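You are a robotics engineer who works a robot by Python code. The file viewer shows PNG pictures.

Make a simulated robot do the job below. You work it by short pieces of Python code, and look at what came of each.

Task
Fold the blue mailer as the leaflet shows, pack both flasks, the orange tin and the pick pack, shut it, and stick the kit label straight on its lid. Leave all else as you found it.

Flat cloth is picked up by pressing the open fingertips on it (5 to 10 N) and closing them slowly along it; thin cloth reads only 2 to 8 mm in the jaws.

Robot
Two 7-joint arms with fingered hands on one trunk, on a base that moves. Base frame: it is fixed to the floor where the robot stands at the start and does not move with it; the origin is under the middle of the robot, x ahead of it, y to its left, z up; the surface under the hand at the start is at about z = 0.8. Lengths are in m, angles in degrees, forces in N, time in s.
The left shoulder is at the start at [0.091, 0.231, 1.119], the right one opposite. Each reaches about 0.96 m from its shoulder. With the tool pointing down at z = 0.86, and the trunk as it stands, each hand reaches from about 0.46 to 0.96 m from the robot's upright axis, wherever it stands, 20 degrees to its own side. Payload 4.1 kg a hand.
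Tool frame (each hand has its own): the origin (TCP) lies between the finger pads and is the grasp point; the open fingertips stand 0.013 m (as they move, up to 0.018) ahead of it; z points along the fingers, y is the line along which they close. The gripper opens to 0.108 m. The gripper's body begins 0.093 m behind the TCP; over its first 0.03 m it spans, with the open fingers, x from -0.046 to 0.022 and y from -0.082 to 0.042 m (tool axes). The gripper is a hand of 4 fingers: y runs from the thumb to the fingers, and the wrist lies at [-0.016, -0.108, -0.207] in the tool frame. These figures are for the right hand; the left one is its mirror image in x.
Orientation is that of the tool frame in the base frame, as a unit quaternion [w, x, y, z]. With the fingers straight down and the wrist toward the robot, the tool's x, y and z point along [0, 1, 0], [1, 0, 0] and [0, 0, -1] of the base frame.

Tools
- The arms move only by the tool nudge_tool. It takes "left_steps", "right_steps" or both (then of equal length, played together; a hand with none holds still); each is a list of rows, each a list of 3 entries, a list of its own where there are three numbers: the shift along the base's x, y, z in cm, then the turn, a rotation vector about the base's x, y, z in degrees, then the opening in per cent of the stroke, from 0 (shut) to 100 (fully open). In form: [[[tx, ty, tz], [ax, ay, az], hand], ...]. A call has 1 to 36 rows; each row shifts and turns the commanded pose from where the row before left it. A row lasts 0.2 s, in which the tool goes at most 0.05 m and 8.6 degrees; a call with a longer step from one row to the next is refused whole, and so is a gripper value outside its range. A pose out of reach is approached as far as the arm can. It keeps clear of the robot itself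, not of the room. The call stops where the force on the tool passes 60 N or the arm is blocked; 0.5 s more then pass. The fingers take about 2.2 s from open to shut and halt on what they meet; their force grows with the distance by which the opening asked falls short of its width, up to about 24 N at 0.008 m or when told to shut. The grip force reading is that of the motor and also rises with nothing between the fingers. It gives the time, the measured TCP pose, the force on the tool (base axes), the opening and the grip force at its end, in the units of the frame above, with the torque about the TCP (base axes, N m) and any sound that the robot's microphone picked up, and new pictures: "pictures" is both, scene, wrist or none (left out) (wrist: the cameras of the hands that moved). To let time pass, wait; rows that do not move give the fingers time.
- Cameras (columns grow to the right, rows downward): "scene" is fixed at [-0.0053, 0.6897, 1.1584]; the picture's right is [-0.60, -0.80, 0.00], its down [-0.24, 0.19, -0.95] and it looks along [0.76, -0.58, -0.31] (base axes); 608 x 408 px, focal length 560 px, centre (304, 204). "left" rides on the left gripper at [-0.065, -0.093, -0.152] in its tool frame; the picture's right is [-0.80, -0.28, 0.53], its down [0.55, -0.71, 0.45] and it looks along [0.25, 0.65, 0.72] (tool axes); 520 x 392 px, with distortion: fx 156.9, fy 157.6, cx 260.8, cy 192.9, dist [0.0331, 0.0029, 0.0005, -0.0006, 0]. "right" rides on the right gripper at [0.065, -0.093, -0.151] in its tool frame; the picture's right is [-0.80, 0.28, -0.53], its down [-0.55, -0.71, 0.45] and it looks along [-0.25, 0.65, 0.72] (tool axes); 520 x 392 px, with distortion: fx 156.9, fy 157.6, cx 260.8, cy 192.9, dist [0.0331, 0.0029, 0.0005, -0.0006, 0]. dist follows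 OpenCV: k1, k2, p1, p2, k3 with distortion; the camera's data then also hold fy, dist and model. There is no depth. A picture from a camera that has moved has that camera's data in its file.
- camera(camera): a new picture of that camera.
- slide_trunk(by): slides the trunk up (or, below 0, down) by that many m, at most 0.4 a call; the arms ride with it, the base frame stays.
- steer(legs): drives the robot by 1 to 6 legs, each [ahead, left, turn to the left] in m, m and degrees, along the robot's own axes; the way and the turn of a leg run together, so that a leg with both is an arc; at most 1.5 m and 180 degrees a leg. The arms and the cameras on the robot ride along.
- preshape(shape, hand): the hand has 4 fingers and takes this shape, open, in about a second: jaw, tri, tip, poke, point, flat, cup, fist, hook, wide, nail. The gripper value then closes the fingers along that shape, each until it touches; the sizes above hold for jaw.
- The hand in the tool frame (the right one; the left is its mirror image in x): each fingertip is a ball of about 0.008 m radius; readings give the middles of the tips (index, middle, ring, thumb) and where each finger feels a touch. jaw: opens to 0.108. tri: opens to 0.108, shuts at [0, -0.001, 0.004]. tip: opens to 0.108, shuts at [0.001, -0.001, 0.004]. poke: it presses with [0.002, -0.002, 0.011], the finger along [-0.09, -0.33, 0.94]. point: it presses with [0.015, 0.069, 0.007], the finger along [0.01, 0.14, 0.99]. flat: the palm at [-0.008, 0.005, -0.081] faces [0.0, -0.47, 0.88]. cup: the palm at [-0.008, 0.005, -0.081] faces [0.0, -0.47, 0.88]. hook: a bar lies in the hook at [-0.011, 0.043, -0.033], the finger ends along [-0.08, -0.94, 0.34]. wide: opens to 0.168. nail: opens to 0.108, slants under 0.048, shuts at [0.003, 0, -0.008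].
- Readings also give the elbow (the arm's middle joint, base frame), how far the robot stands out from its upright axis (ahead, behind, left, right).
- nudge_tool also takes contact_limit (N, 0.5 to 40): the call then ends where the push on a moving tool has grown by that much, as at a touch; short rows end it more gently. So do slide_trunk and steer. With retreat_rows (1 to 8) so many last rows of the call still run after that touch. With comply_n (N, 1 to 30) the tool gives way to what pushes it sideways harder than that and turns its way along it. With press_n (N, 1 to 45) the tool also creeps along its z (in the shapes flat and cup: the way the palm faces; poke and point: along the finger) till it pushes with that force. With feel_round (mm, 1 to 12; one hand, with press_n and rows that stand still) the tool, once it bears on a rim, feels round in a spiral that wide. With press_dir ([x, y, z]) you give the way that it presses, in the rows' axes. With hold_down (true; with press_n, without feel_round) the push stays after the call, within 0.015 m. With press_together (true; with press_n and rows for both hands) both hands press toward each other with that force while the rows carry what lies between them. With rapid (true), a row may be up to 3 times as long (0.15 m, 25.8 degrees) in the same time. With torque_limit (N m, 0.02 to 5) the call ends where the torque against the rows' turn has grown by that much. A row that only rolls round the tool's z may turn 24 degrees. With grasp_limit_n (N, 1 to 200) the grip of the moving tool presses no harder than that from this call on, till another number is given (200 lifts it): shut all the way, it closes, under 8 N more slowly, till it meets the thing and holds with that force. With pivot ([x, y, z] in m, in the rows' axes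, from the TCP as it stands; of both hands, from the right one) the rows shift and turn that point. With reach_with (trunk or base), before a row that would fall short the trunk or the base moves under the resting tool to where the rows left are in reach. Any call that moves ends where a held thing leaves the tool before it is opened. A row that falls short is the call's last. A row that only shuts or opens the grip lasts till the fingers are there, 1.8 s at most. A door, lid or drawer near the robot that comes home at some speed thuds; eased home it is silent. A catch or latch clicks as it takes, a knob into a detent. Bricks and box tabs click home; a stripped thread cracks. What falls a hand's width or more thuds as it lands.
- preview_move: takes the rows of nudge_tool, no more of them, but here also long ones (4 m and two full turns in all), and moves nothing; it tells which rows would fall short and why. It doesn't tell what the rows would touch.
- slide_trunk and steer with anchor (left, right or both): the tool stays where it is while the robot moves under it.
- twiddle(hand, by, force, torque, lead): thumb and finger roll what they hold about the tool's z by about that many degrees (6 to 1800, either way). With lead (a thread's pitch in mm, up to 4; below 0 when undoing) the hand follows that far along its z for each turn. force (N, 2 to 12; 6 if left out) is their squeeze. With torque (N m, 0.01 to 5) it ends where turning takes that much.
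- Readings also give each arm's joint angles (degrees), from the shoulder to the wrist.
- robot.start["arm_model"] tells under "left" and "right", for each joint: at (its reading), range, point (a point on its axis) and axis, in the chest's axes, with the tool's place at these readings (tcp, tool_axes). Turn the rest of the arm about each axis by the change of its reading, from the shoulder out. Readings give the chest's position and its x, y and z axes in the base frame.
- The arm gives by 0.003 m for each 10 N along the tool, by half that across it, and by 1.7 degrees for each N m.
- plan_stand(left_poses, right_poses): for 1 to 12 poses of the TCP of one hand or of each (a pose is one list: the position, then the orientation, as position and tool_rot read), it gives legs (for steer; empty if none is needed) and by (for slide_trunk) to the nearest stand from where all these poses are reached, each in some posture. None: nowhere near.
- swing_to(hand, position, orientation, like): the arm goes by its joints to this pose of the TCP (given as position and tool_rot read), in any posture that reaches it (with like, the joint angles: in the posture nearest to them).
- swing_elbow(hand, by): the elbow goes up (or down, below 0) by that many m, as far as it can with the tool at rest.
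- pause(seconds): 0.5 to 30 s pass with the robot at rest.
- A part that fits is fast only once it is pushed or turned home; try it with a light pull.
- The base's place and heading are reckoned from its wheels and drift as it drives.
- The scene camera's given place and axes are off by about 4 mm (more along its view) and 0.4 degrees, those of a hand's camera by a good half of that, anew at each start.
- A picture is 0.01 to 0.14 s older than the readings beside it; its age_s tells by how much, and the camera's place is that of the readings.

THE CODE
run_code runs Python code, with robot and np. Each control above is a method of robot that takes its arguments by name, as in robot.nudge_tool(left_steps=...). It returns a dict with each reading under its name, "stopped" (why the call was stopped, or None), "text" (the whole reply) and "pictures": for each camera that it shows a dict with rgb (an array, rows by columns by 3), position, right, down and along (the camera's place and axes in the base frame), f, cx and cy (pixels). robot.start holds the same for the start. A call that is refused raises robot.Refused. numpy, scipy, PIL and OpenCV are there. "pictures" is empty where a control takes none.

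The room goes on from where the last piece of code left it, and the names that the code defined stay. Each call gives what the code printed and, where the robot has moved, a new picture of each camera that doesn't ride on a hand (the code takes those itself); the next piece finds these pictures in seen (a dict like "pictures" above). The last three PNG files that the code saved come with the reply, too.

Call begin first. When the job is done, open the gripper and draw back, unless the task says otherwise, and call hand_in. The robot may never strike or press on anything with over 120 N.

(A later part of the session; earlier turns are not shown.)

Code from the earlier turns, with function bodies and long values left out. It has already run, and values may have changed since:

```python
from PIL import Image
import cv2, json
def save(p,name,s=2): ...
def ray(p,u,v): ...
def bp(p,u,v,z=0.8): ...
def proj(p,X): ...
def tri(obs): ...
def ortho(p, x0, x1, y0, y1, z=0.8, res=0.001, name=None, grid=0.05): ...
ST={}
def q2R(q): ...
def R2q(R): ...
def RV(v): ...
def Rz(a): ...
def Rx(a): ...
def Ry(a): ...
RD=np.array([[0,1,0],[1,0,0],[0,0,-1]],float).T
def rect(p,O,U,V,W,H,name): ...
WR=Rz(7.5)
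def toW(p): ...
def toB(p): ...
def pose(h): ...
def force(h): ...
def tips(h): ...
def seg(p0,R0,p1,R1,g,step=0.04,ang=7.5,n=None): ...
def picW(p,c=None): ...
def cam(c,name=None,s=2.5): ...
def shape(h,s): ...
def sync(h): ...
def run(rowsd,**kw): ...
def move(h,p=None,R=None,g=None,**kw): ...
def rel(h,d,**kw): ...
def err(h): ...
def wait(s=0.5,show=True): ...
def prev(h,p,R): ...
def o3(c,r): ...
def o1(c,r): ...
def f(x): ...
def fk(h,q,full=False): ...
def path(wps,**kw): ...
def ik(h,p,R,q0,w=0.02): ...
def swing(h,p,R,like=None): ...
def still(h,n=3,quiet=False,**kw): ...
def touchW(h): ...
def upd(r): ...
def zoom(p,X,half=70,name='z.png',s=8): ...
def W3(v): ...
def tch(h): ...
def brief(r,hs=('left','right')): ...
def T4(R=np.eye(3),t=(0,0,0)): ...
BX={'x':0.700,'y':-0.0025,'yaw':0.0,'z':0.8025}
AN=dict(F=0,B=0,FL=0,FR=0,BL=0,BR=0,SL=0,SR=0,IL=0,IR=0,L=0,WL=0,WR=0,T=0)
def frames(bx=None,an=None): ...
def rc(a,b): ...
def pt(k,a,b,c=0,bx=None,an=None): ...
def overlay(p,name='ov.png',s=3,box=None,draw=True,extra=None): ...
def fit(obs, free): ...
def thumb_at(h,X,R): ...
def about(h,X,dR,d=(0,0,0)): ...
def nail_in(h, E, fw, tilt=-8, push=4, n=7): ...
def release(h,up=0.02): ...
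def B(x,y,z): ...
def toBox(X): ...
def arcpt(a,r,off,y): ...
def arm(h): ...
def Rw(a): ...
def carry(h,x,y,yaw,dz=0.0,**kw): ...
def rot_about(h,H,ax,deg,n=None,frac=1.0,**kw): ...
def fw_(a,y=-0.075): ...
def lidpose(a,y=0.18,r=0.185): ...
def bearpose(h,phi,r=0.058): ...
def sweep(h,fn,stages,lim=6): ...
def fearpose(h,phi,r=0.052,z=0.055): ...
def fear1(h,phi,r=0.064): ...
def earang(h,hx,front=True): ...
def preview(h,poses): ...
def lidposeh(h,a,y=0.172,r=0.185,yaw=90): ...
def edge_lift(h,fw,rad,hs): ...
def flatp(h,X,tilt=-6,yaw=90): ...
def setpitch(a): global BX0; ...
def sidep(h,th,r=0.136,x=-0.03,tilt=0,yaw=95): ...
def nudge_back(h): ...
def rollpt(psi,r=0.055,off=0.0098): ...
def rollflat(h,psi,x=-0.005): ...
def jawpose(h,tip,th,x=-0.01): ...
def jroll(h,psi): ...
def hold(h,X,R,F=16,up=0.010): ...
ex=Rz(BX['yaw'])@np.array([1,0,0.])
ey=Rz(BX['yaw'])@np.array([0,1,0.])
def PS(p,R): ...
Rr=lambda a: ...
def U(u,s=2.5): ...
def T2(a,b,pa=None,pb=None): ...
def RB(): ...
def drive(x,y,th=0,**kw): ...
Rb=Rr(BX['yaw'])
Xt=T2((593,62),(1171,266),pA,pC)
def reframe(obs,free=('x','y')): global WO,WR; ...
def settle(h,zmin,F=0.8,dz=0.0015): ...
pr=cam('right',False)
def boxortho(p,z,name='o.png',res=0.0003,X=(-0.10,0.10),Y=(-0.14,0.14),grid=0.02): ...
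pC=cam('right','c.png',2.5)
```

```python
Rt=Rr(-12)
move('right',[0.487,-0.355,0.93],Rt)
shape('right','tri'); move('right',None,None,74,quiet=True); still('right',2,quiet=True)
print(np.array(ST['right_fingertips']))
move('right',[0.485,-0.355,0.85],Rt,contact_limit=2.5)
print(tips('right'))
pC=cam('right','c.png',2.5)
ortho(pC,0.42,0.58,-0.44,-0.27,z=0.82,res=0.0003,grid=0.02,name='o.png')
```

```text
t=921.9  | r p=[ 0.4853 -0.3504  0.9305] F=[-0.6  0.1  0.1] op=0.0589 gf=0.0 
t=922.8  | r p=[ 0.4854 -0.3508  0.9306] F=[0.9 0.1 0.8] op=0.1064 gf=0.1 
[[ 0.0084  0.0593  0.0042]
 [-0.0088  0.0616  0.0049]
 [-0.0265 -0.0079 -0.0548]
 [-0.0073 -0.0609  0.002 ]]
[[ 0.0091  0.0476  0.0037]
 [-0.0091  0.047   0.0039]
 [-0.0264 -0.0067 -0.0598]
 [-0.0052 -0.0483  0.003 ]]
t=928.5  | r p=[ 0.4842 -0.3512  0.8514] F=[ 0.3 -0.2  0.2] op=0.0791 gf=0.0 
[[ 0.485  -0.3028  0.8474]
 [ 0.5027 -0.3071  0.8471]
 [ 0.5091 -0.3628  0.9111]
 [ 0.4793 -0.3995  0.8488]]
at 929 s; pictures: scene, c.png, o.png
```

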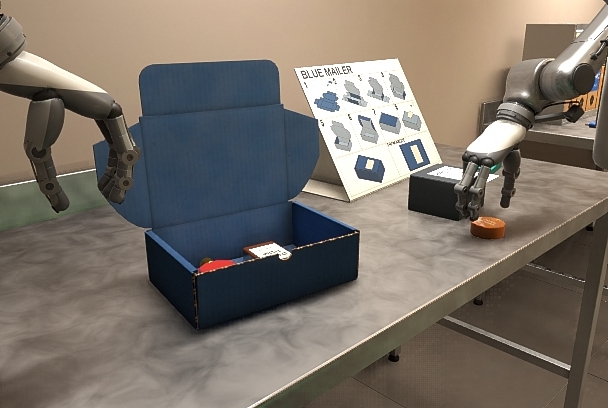

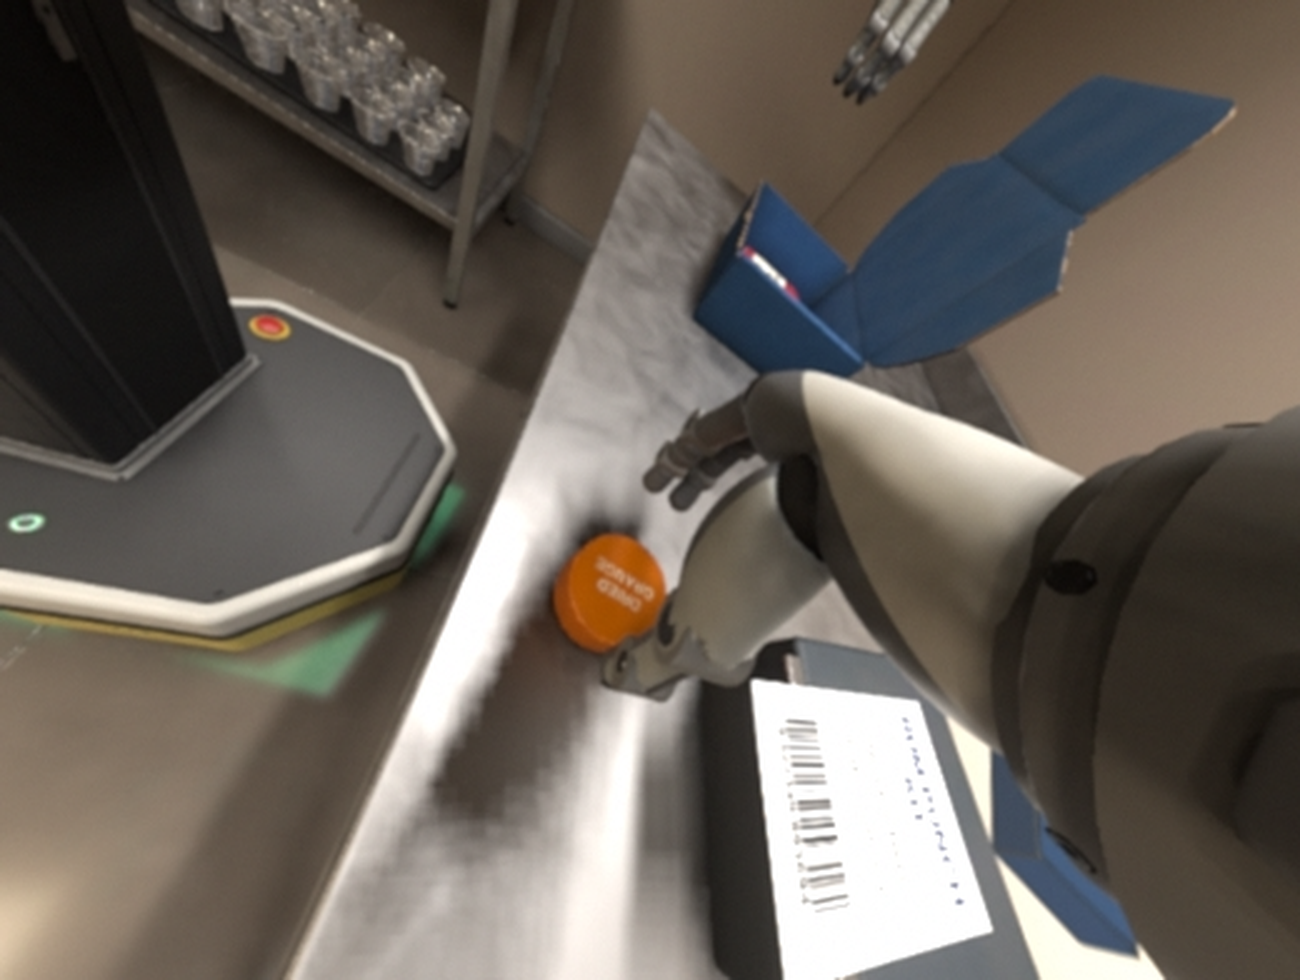

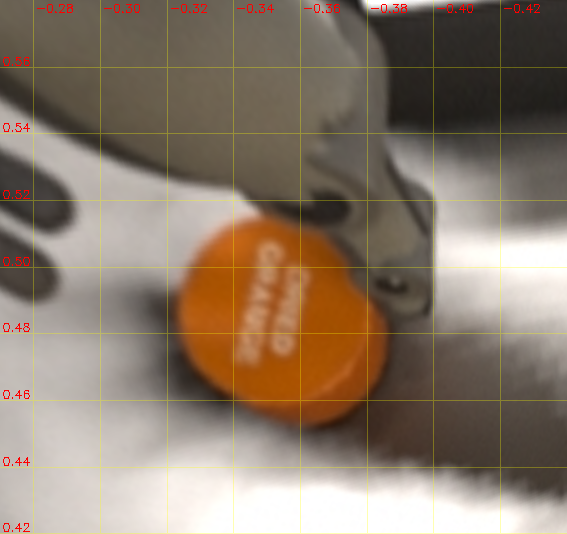

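```python
sync('right')
r=move('right',[0.4855,-0.3528,0.8145],Rt,contact_limit=3)
move('right',None,None,35,grasp_limit_n=12); still('right',4)
print(tips('right'))
rel('right',[0,0,0.03],step=0.008); still('right',3)
pC=cam('right','c.png',2.5)
```

```text
t=930.9 STOP stopped in row 1 (right hand): the force on the tool changed by as muc | r p=[ 0.4835 -0.3553  0.8134] F=[-0.3  0.6  1.6] op=0.0792 gf=0.0 tch=[None, [0.5047, -0.3112, 0.8002], None, None] 
t=932.0  | r p=[ 0.4847 -0.3553  0.8133] F=[-0.2  0.3  4.5] op=0.0531 gf=11.8 tch=[[0.4834, -0.3225, 0.8057], [0.4988, -0.3281, 0.8086], None, [0.4798, -0.3875, 0.8074]] 
t=933.2  | r p=[ 0.4848 -0.355   0.8132] F=[0.1 0.1 4.6] op=0.0521 gf=11.9 tch=[[0.4828, -0.3227, 0.8066], [0.5001, -0.3281, 0.809], None, [0.4805, -0.3849, 0.8096]] 
[[ 0.4827 -0.3201  0.8085]
 [ 0.5019 -0.3235  0.8102]
 [ 0.5102 -0.3661  0.8838]
 [ 0.4809 -0.3895  0.8103]]
t=934.5  | r p=[ 0.4854 -0.3573  0.8426] F=[-0.4  0.5 -0.5] op=0.0520 gf=11.6 tch=[[0.4841, -0.3282, 0.8393], [0.4998, -0.3308, 0.8387], None, [0.4818, -0.3853, 0.839]] 
t=935.6  | r p=[ 0.4856 -0.3573  0.8423] F=[ 0.2  0.2 -0.3] op=0.0513 gf=11.6 tch=[[0.4839, -0.3282, 0.838], [0.4995, -0.3301, 0.8386], None, [0.4816, -0.3859, 0.8385]]
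at 936 s; pictures: scene, c.png
```

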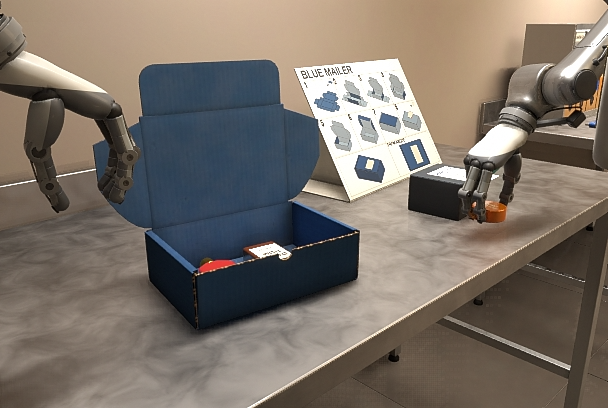

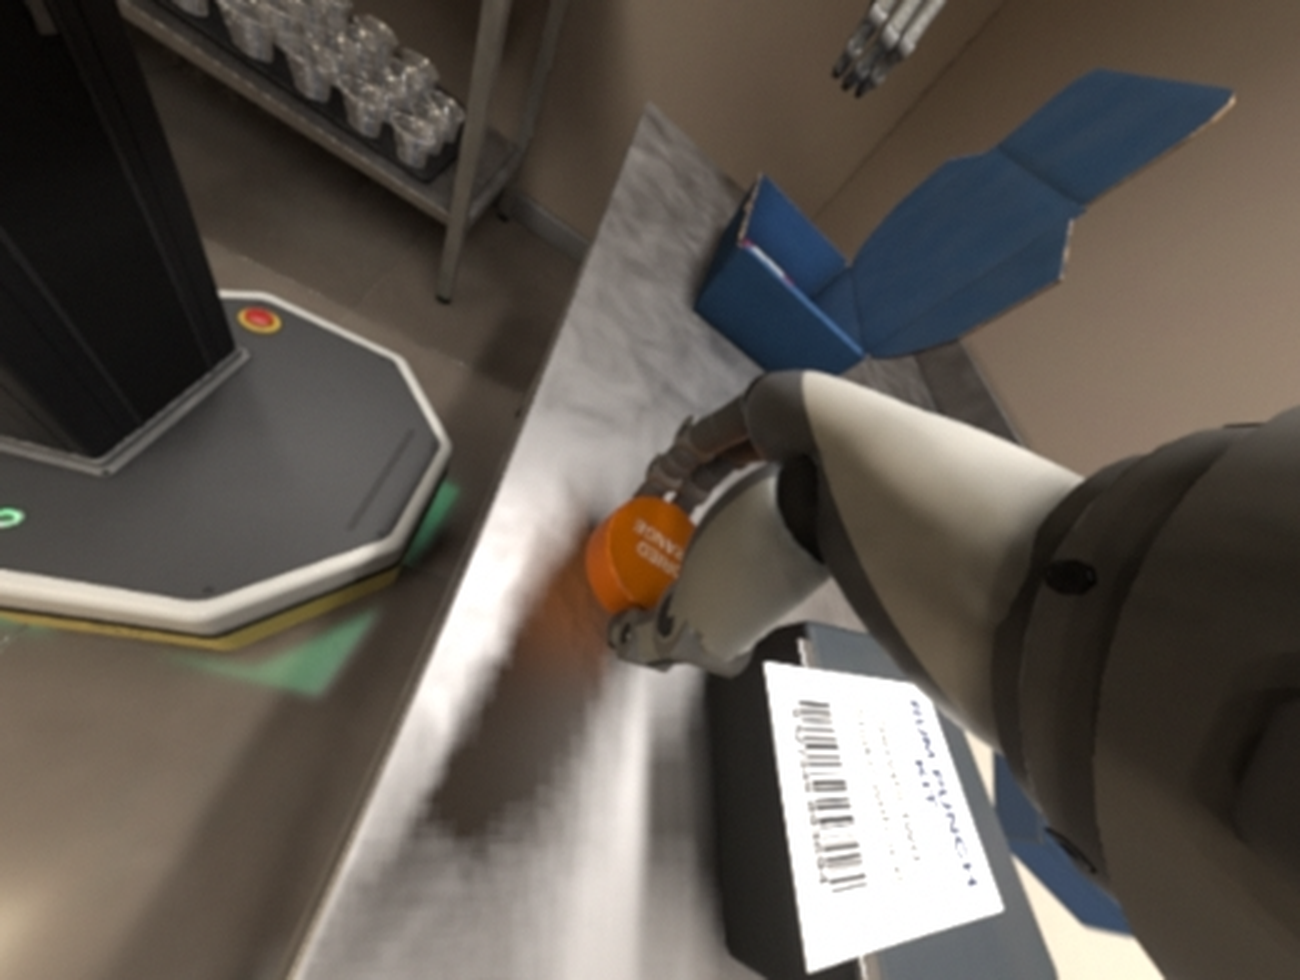

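```python
path({'right':[([0.485,-0.34,0.96],Rt),(B(-0.04,-0.08,0.16),Rb),(B(-0.014,0.044,0.12),Rb)]},step=0.03)
r=move('right',B(-0.014,0.044,0.049),Rb,contact_limit=2.5)
pr=cam('right',False); Vr=overlay(pr,'r.png',4,(140,100,380,340),draw=False)
print(toBox(pose('right')[0]))
```

```text
t=940.7  | r p=[0.6257 0.1096 0.9196] F=[-0.  -0.3  0.2] op=0.0503 gf=11.9 tch=[[0.6229, 0.1384, 0.9152], [0.6382, 0.1368, 0.9147], None, [0.6232, 0.0825, 0.9168]] 
t=944.8  | r p=[0.6273 0.1098 0.8456] F=[ 0.3 -0.5 -1. ] op=0.0504 gf=12.0 tch=[[0.6251, 0.1388, 0.8422], [0.6408, 0.1372, 0.8412], None, [0.625, 0.082, 0.8424]] 
[-0.0096  0.0442  0.0456]
at 945 s; pictures: scene, r.png
```

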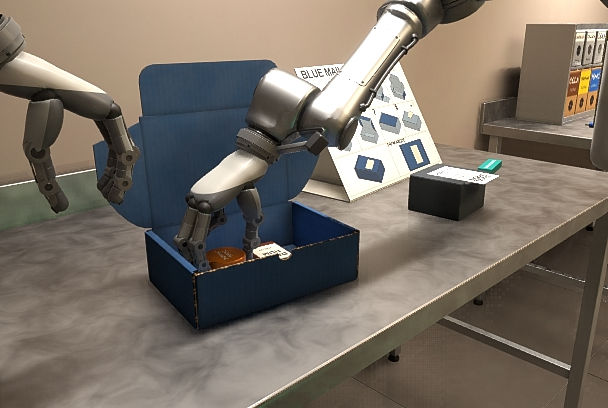

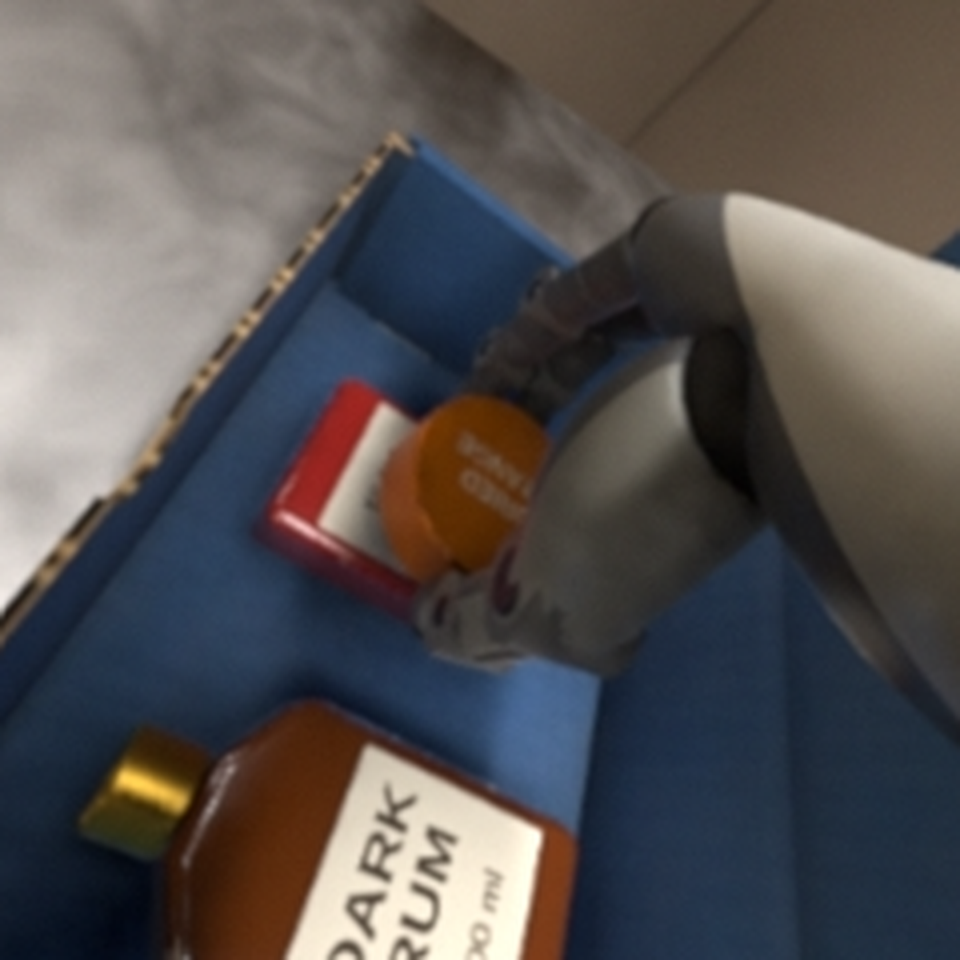

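```python
rel('right',-ex*0.003,quiet=True)
settle('right',0.835,F=0.6)
move('right',None,None,60); still('right',2)
rel('right',[0,0,0.08],contact_limit=3)
move('right',B(-0.07,-0.09,0.17),Rb)
pr=cam('right',False); Vr=overlay(pr,'r.png',4,(140,100,380,340),draw=False)
pl=cam('left',False); boxortho(pl,0.04)
```

```text
0.8457 -0.19 | 0.8457 -0.14 | 0.843 -0.25 | 0.8413 -0.38 | 0.839 -0.07 | 0.8386 1.85 | 
t=956.5  | r p=[0.6244 0.1106 0.8388] F=[-0.1  0.1  0.6] op=0.0648 gf=0.1 
t=957.0  | r p=[0.6244 0.1107 0.8388] F=[-0.2 -0.3  0.2] op=0.0648 gf=0.1 
t=960.7  | r p=[0.6239 0.1105 0.9183] F=[-0.4 -0.  -0.6] op=0.0651 gf=0.0 
t=962.5  | r p=[ 0.5473 -0.0127  0.9695] F=[-0.5 -0.3  1. ] op=0.0651 gf=0.1
at 963 s; pictures: scene, r.png, o.png
```

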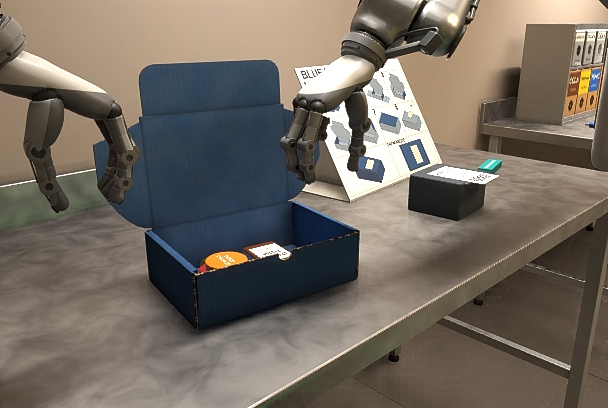

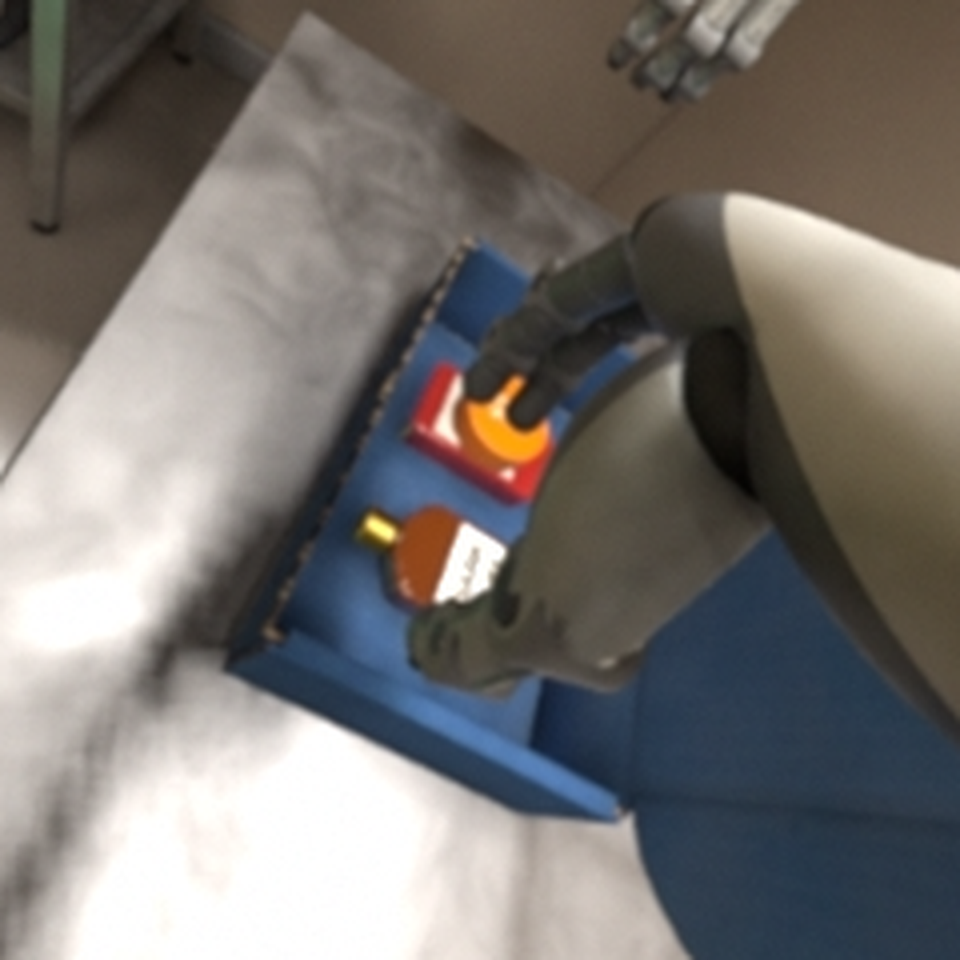

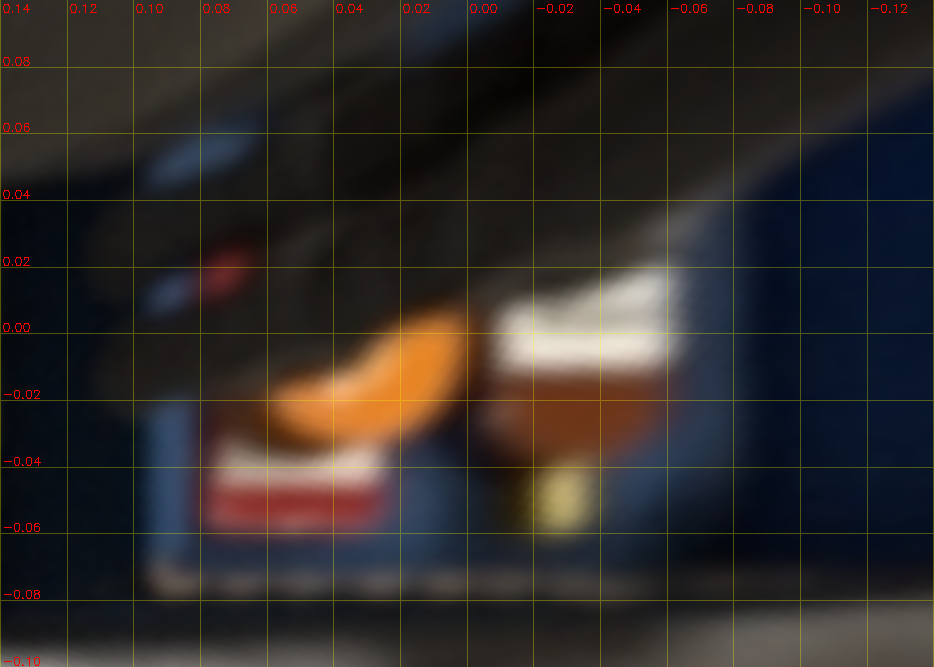

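```python
Rk=Rz(14)@RD
shape('right','jaw'); move('right',None,None,50,quiet=True)
preview('right',[([0.56,-0.45,0.98],Rr(-40)),([0.66,-0.76,0.95],Rk),([0.704,-0.766,0.86],Rk),([0.704,-0.766,0.814],Rk)])
```

```text
t=963.4  | r p=[ 0.5475 -0.0123  0.9693] F=[ 0.7  0.  -0.5] op=0.1041 gf=0.0 
[[ 0.0097  0.0609  0.0044]
 [-0.0099  0.0614  0.0032]
 [-0.0298  0.0549  0.0016]
 [-0.0072 -0.0613  0.002 ]]
every row is in reach
right fingertips at the last pose, as now bent (base frame): [[0.847, -0.479, 0.808], [0.853, -0.496, 0.809], [0.861, -0.512, 0.813], [0.786, -0.515, 0.81]]
at 966 s; pictures: scene
```

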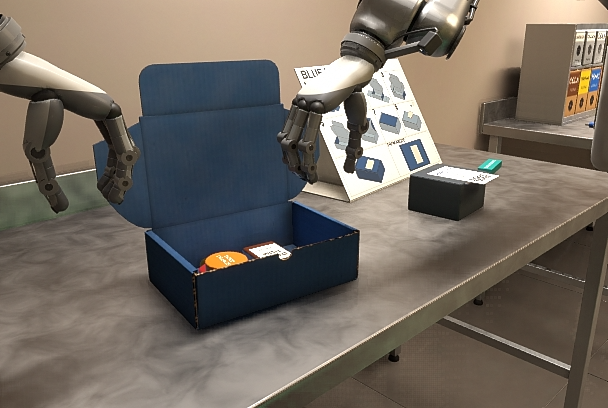

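```python
path({'right':[([0.53,-0.22,0.98],Rr(-20)),([0.56,-0.45,0.98],Rr(-40)),([0.66,-0.76,0.95],Rk),([0.70,-0.77,0.87],Rk)]})
print(ST['right_joint angles'],toW(ST['right_elbow']))
pC=cam('right','c.png',2.5)
ortho(pC,0.63,0.80,-0.86,-0.67,z=0.815,res=0.0003,grid=0.02,name='o.png')
print(tips('right'))
```

```text
t=972.0  | r p=[ 0.7021 -0.772   0.8676] F=[ 0.2  0.1 -0.5] op=0.0538 gf=0.1 
[58.0, 80.6, -86.4, 57.4, 141.8, -35.6, -50.6] [ 0.3442 -0.6526  1.2394]
[[ 0.7342 -0.7564  0.8625]
 [ 0.7379 -0.7736  0.8637]
 [ 0.7435 -0.7909  0.8679]
 [ 0.6683 -0.7829  0.865 ]]
at 972 s; pictures: scene, c.png, o.png
```

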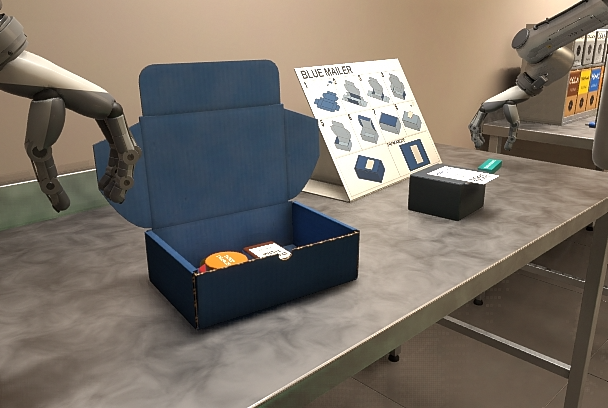

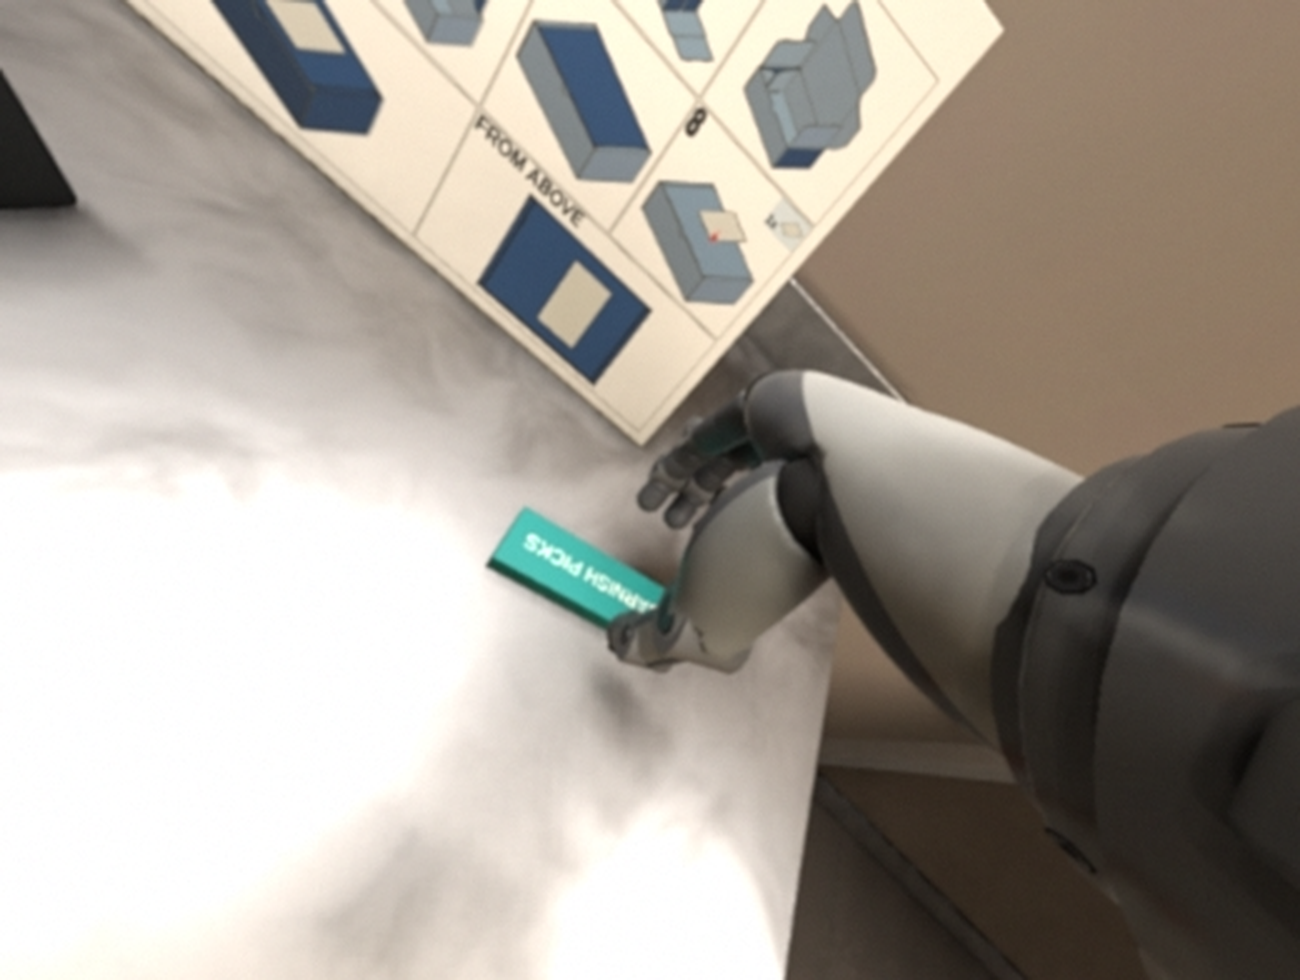

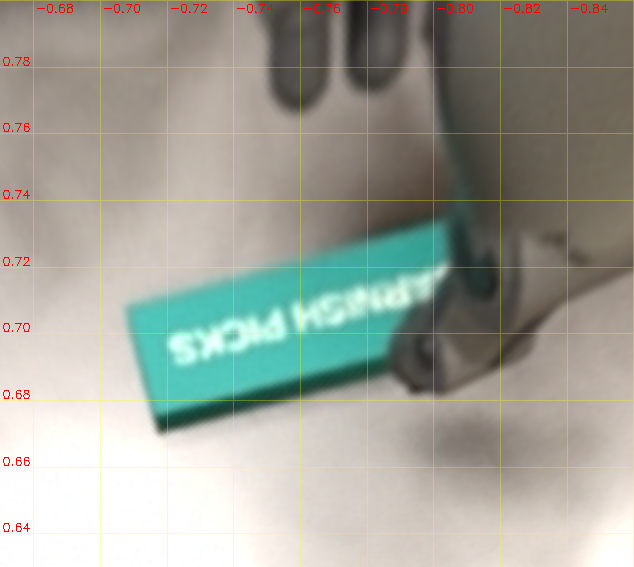

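```python
pLeaf=pC
Rk=Rz(14.8)@RD
sync('right')
move('right',[0.7045,-0.759,0.83],Rk,quiet=True)
r=move('right',[0.7045,-0.759,0.8145],Rk,contact_limit=3)
print(pose('right')[0])
move('right',None,None,15,grasp_limit_n=10); still('right',4)
print(tips('right'))
rel('right',[0,0,0.03],step=0.008); still('right',3)
pC=cam('right','c.png',2.5)
# rectify the leaflet
O=np.array([0.824,-0.727,0.803]); vx=np.array([0.78,-0.315,0.803])-O; vx/=-np.linalg.norm(vx); vy=Xt-O; vy-=vx*(vx@vy); vy/=np.linalg.norm(vy)
a,b=np.meshgrid(np.arange(-0.20,0.0,0.0002),np.arange(0.13,-0.005,-0.0002))
uv=proj(pLeaf,(O+a.reshape(-1,1)*vx+b.reshape(-1,1)*vy)).reshape(a.shape+(2,)).astype(np.float32)
Image.fromarray(cv2.remap(pLeaf['rgb'],uv[...,0],uv[...,1],cv2.INTER_CUBIC)).save('o.png')
```

```text
t=973.8  | r p=[ 0.7061 -0.7574  0.8141] F=[-0.5  0.3 -0.9] op=0.0538 gf=0.1 
[ 0.7061 -0.7574  0.8141]
t=975.3  | r p=[ 0.7059 -0.7569  0.8137] F=[-0.2  0.1 -0. ] op=0.0280 gf=10.4 tch=[[0.7198, -0.7439, 0.8085], [0.7241, -0.7635, 0.8092], [0.728, -0.779, 0.8138], [0.6888, -0.7629, 0.8108]] 
t=977.4  | r p=[ 0.7039 -0.7582  0.8154] F=[-0.2  0.  -0. ] op=0.0280 gf=10.1 tch=[[0.7182, -0.7453, 0.8104], [0.7219, -0.7638, 0.8111], [0.7256, -0.7808, 0.8157], [0.6878, -0.7641, 0.813]] 
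[[ 0.7226 -0.7436  0.8102]
 [ 0.7273 -0.7621  0.8118]
 [ 0.7312 -0.7806  0.8156]
 [ 0.6816 -0.7658  0.8124]]
t=978.7  | r p=[ 0.7053 -0.7584  0.8473] F=[ 0.3 -0.  -0.5] op=0.0287 gf=10.1 tch=[[0.7196, -0.7452, 0.8418], [0.7232, -0.7645, 0.8438], [0.7268, -0.7806, 0.8477], [0.6878, -0.7642, 0.8438]] 
t=979.8  | r p=[ 0.7044 -0.7584  0.8479] F=[-0.1  0.2 -0.3] op=0.0277 gf=9.8 tch=[[0.7184, -0.746, 0.8434], [0.7223, -0.7641, 0.8441], [0.7254, -0.7814, 0.8478], [0.6874, -0.7649, 0.8453]]
at 980 s; pictures: scene, c.png, o.png
```

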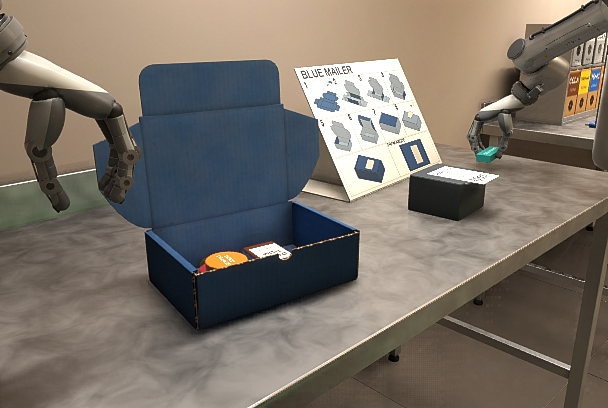

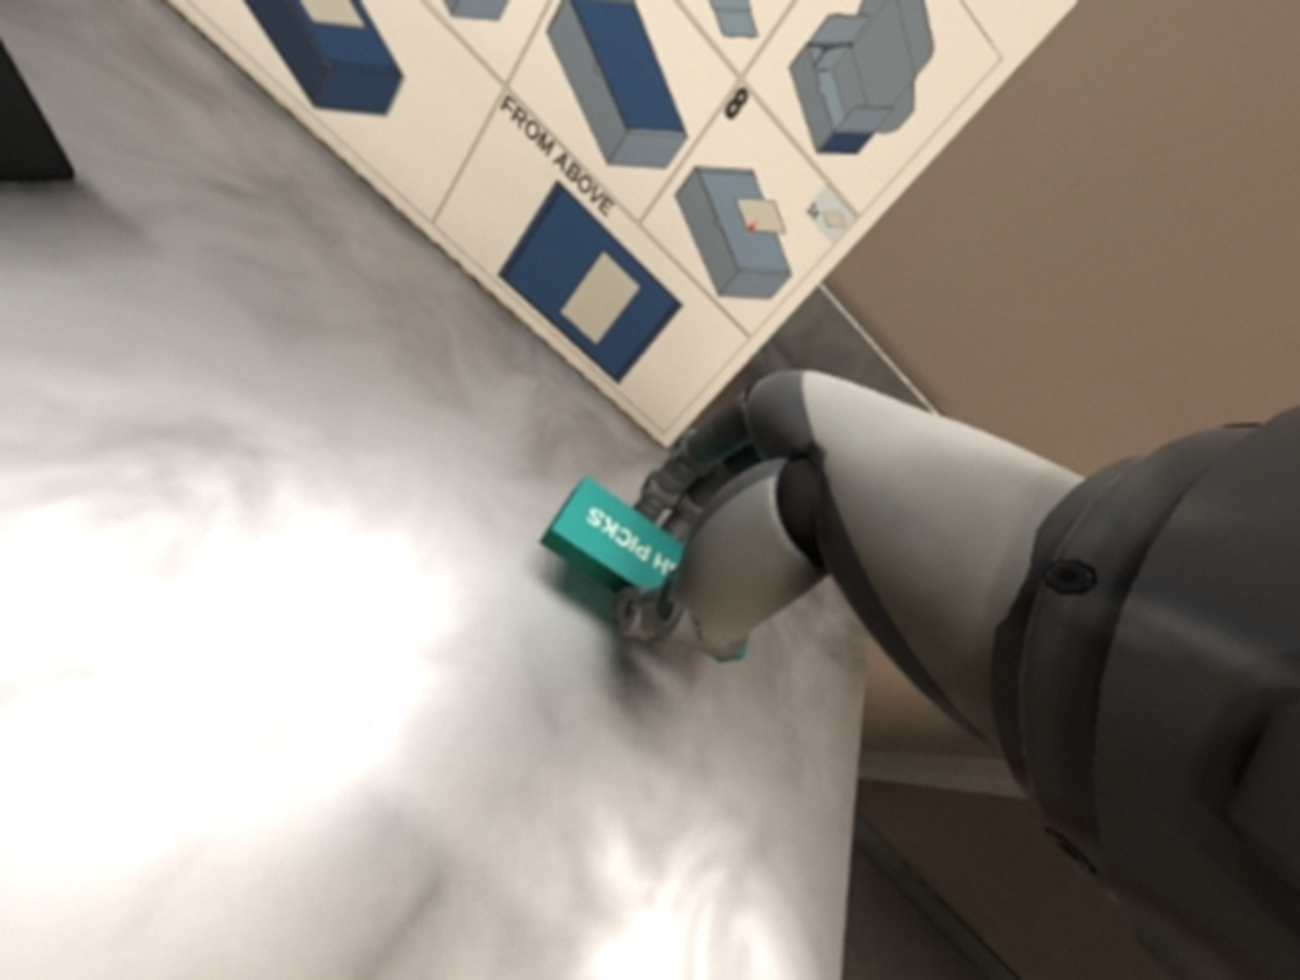

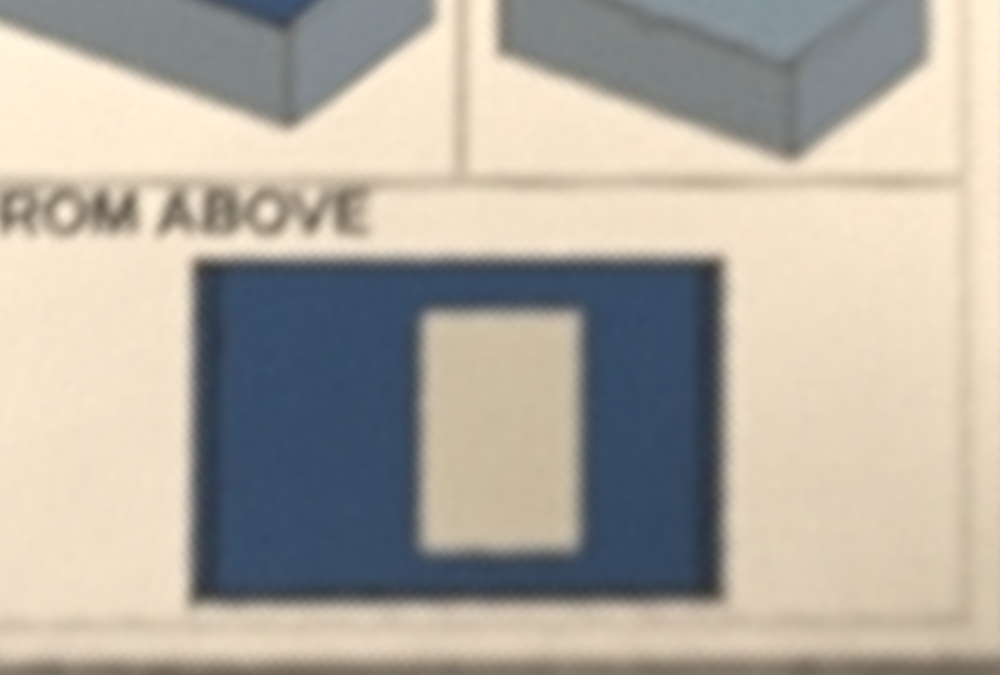

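```python
path({'right':[([0.66,-0.76,0.96],Rk),([0.56,-0.45,0.98],Rr(-40)),([0.53,-0.22,0.98],Rr(-20)),(B(-0.04,-0.08,0.16),Rb),(B(0.006,-0.040,0.12),Rb)]},step=0.035)
sync('right')
r=move('right',B(0.006,-0.040,0.052),Rb,contact_limit=2.5)
pr=cam('right',False); Vr=overlay(pr,'r.png',4,(140,100,380,340),draw=False)
print(toBox(pose('right')[0]))
```

```text
t=987.5  | r p=[0.6286 0.0262 0.9204] F=[-0.7  0.7 -0.3] op=0.0286 gf=9.7 tch=[[0.6225, 0.044, 0.9151], [0.641, 0.04, 0.9169], [0.6574, 0.036, 0.92], [0.628, 0.008, 0.9168]] 
t=991.5  | r p=[0.6303 0.0257 0.8535] F=[-1.   0.  -0.9] op=0.0273 gf=9.9 tch=[[0.6239, 0.0427, 0.8488], [0.6436, 0.0398, 0.85], [0.6584, 0.0349, 0.8541], [0.6283, 0.0078, 0.8507]] 
[ 0.0081 -0.0381  0.0535]
at 991 s; pictures: scene, r.png
```

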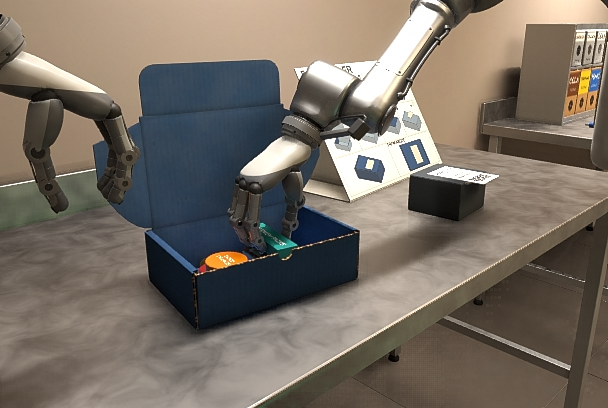

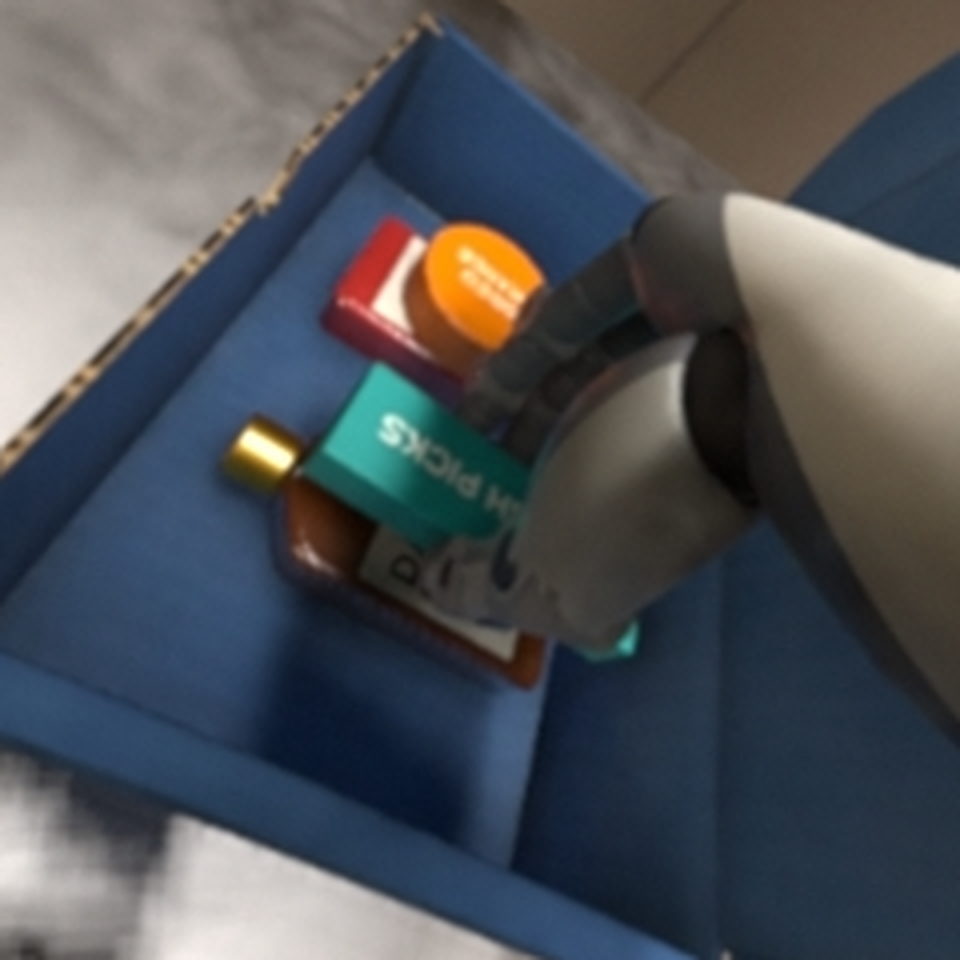

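```python
rel('right',-ey*0.004-[0,0,0.008],contact_limit=2.5)
settle('right',0.835,F=0.6)
move('right',None,None,38); still('right',2)
rel('right',[0,0,0.08],contact_limit=3)
move('right',B(-0.09,-0.14,0.17),Rb)
pr=cam('right',False); Vr=overlay(pr,'r.png',4,(140,100,380,340),draw=False)
boxortho(pr,0.04)
```

```text
t=992.3  | r p=[0.6289 0.0193 0.8462] F=[0.9 0.1 0. ] op=0.0274 gf=10.6 tch=[[0.6227, 0.0377, 0.8408], [0.6425, 0.0324, 0.8421], [0.659, 0.0292, 0.8464], [0.6274, 0.0009, 0.8437]] 
0.8454 -0.22 | 0.8419 -0.31 | 0.841 0.04 | 0.8407 2.88 | 
t=998.3  | r p=[0.6279 0.0178 0.8397] F=[-0.1  0.1  1.2] op=0.0418 gf=0.0 
t=998.9  | r p=[0.6279 0.0179 0.8398] F=[0.1 0.2 0.1] op=0.0409 gf=0.1 
t=1002.5  | r p=[0.6269 0.0165 0.9188] F=[ 0.2 -0.6 -0.3] op=0.0409 gf=0.1 
t=1003.9  | r p=[ 0.517  -0.058   0.9725] F=[ 0.3  0.2 -0.8] op=0.0409 gf=0.0
at 1004 s; pictures: scene, r.png, o.png
```

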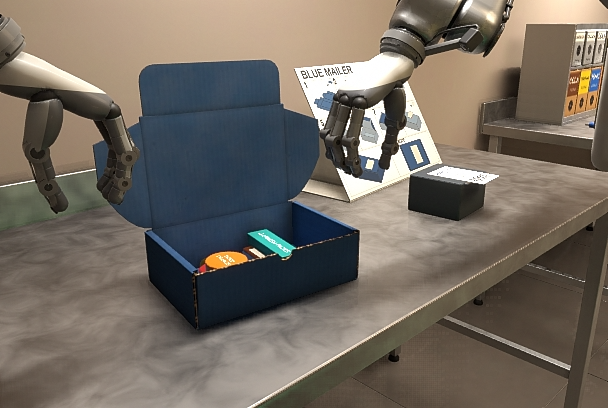

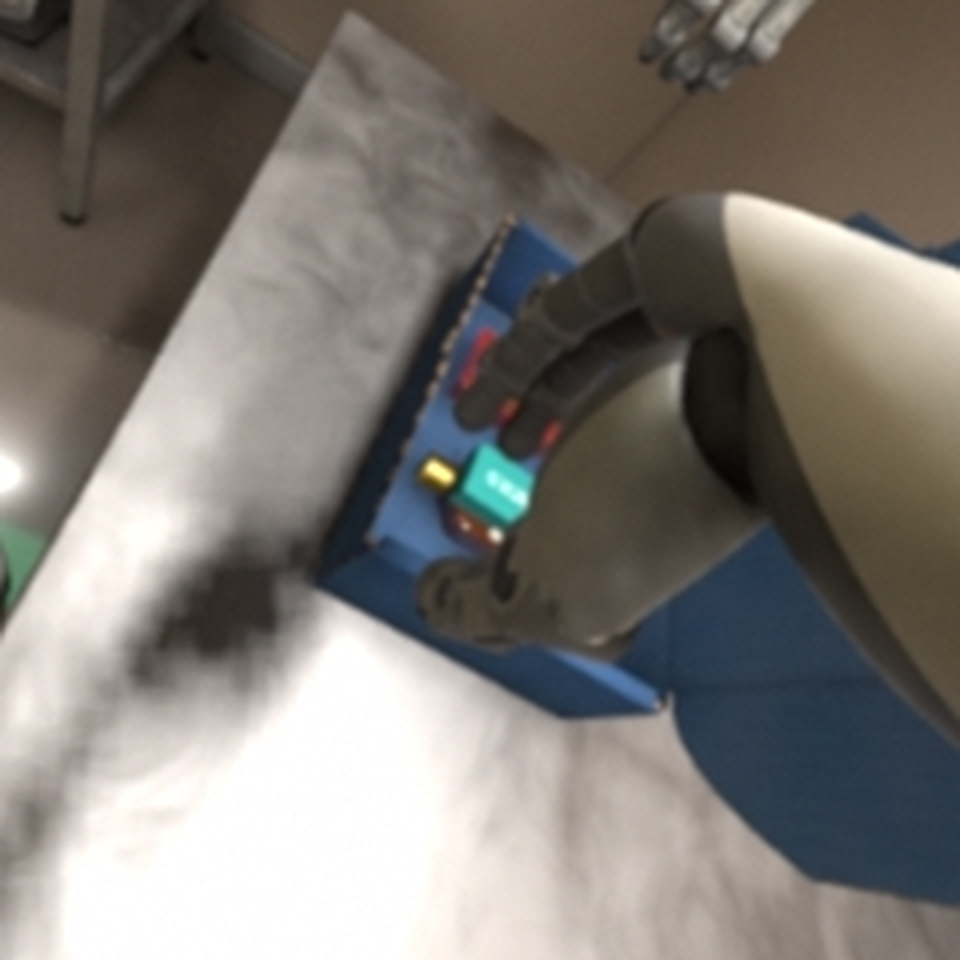

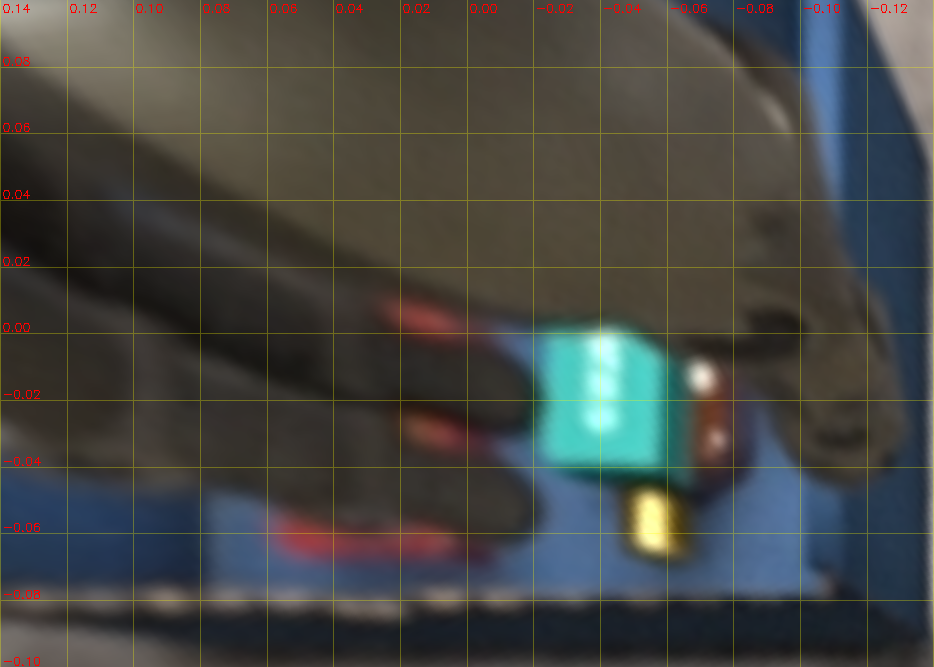

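```python
shape('right','poke'); move('left',[0.52,0.33,1.0],None,quiet=True); shape('left','flat'); wait(1.0,False)
print(np.array(ST['right_fingertips']),np.array(ST['left_fingertips']))
PK=np.array(ST['right_fingertips'][0]); RING=np.array(ST['left_fingertips'][2])
def ptA(k,a,b,c=0,**an):
    A=dict(AN); A.update(an); return pt(k,a,b,c,None,A)
def tuckpull(th,d=0.052,y=0.01):
    R=Rz(BX['yaw']+25)@RD
    return ptA('T',d,y,-0.0095,T=th)-R@PK,R
def anvil(a,gap=0.0,y=0.015):
    R=Rz(BX['yaw']-45)@Ry(-30)@RD
    return pt('L',a,y,0.0095+gap)-R@RING,R
p0,R0=tuckpull(-15)
preview('right',[(np.array([0.56,0.0,1.16]),R0),(p0+[0,0,0.06],R0),(p0,R0),tuckpull(45),tuckpull(100)])
preview('left',[anvil(0.138,0.08),anvil(0.138),anvil(0.12)])
print(AN,BX)
```

```text
t=1005.5  | r p=[ 0.5165 -0.0591  0.9735] F=[-0.5 -0.  -0.2] op=0.0003 gf=0.0 
[[-0.0028  0.0369  0.0076]
 [-0.0088 -0.0027 -0.0485]
 [-0.0267 -0.0073 -0.0562]
 [ 0.0088  0.0293 -0.0126]]
t=1007.5  | l p=[0.5176 0.3317 0.9972] F=[0.6 1.2 0.4] op=0.1036 gf=0.0 
[[-0.0126  0.0988 -0.0219]
 [ 0.0102  0.1069 -0.014 ]
 [ 0.0339  0.0973 -0.0186]
 [-0.0134  0.0487 -0.0252]]
[[ 0.0031  0.0005  0.0029]
 [-0.0094 -0.0042 -0.0508]
 [-0.0266 -0.0068 -0.0591]
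 [ 0.0059 -0.0034 -0.0441]] [[-0.013   0.1042 -0.0271]
 [ 0.0104  0.115  -0.0202]
 [ 0.0344  0.105  -0.0258]
 [-0.0141  0.053  -0.0297]]
every row is in reach
right fingertips at the last pose, as now bent (base frame): [[0.676, 0.321, 1.043], [0.677, 0.307, 1.097], [0.681, 0.29, 1.105], [0.671, 0.322, 1.09]]
every row is in reach
left fingertips at the last pose, as now bent (base frame): [[0.678, 0.296, 0.997], [0.704, 0.303, 0.997], [0.715, 0.327, 0.997], [0.647, 0.329, 0.974]]
{'F': np.float64(85.86985602739385), 'B': np.float64(90.83273483809788), 'FL': 90, 'FR': 90, 'BL': 90, 'BR': 90, 'SL': 90, 'SR': 90, 'IL': 180, 'IR': 180, 'L': np.float64(-6.748985759860454), 'WL': 0, 'WR': 0, 'T': 0} {'x': np.float64(0.6289638675593583), 'y': np.float64(0.06457789103163633), 'yaw': np.float64(-10.062612748714043), 'z': 0.8025, 'pitch': 0}
at 1009 s; pictures: scene
```

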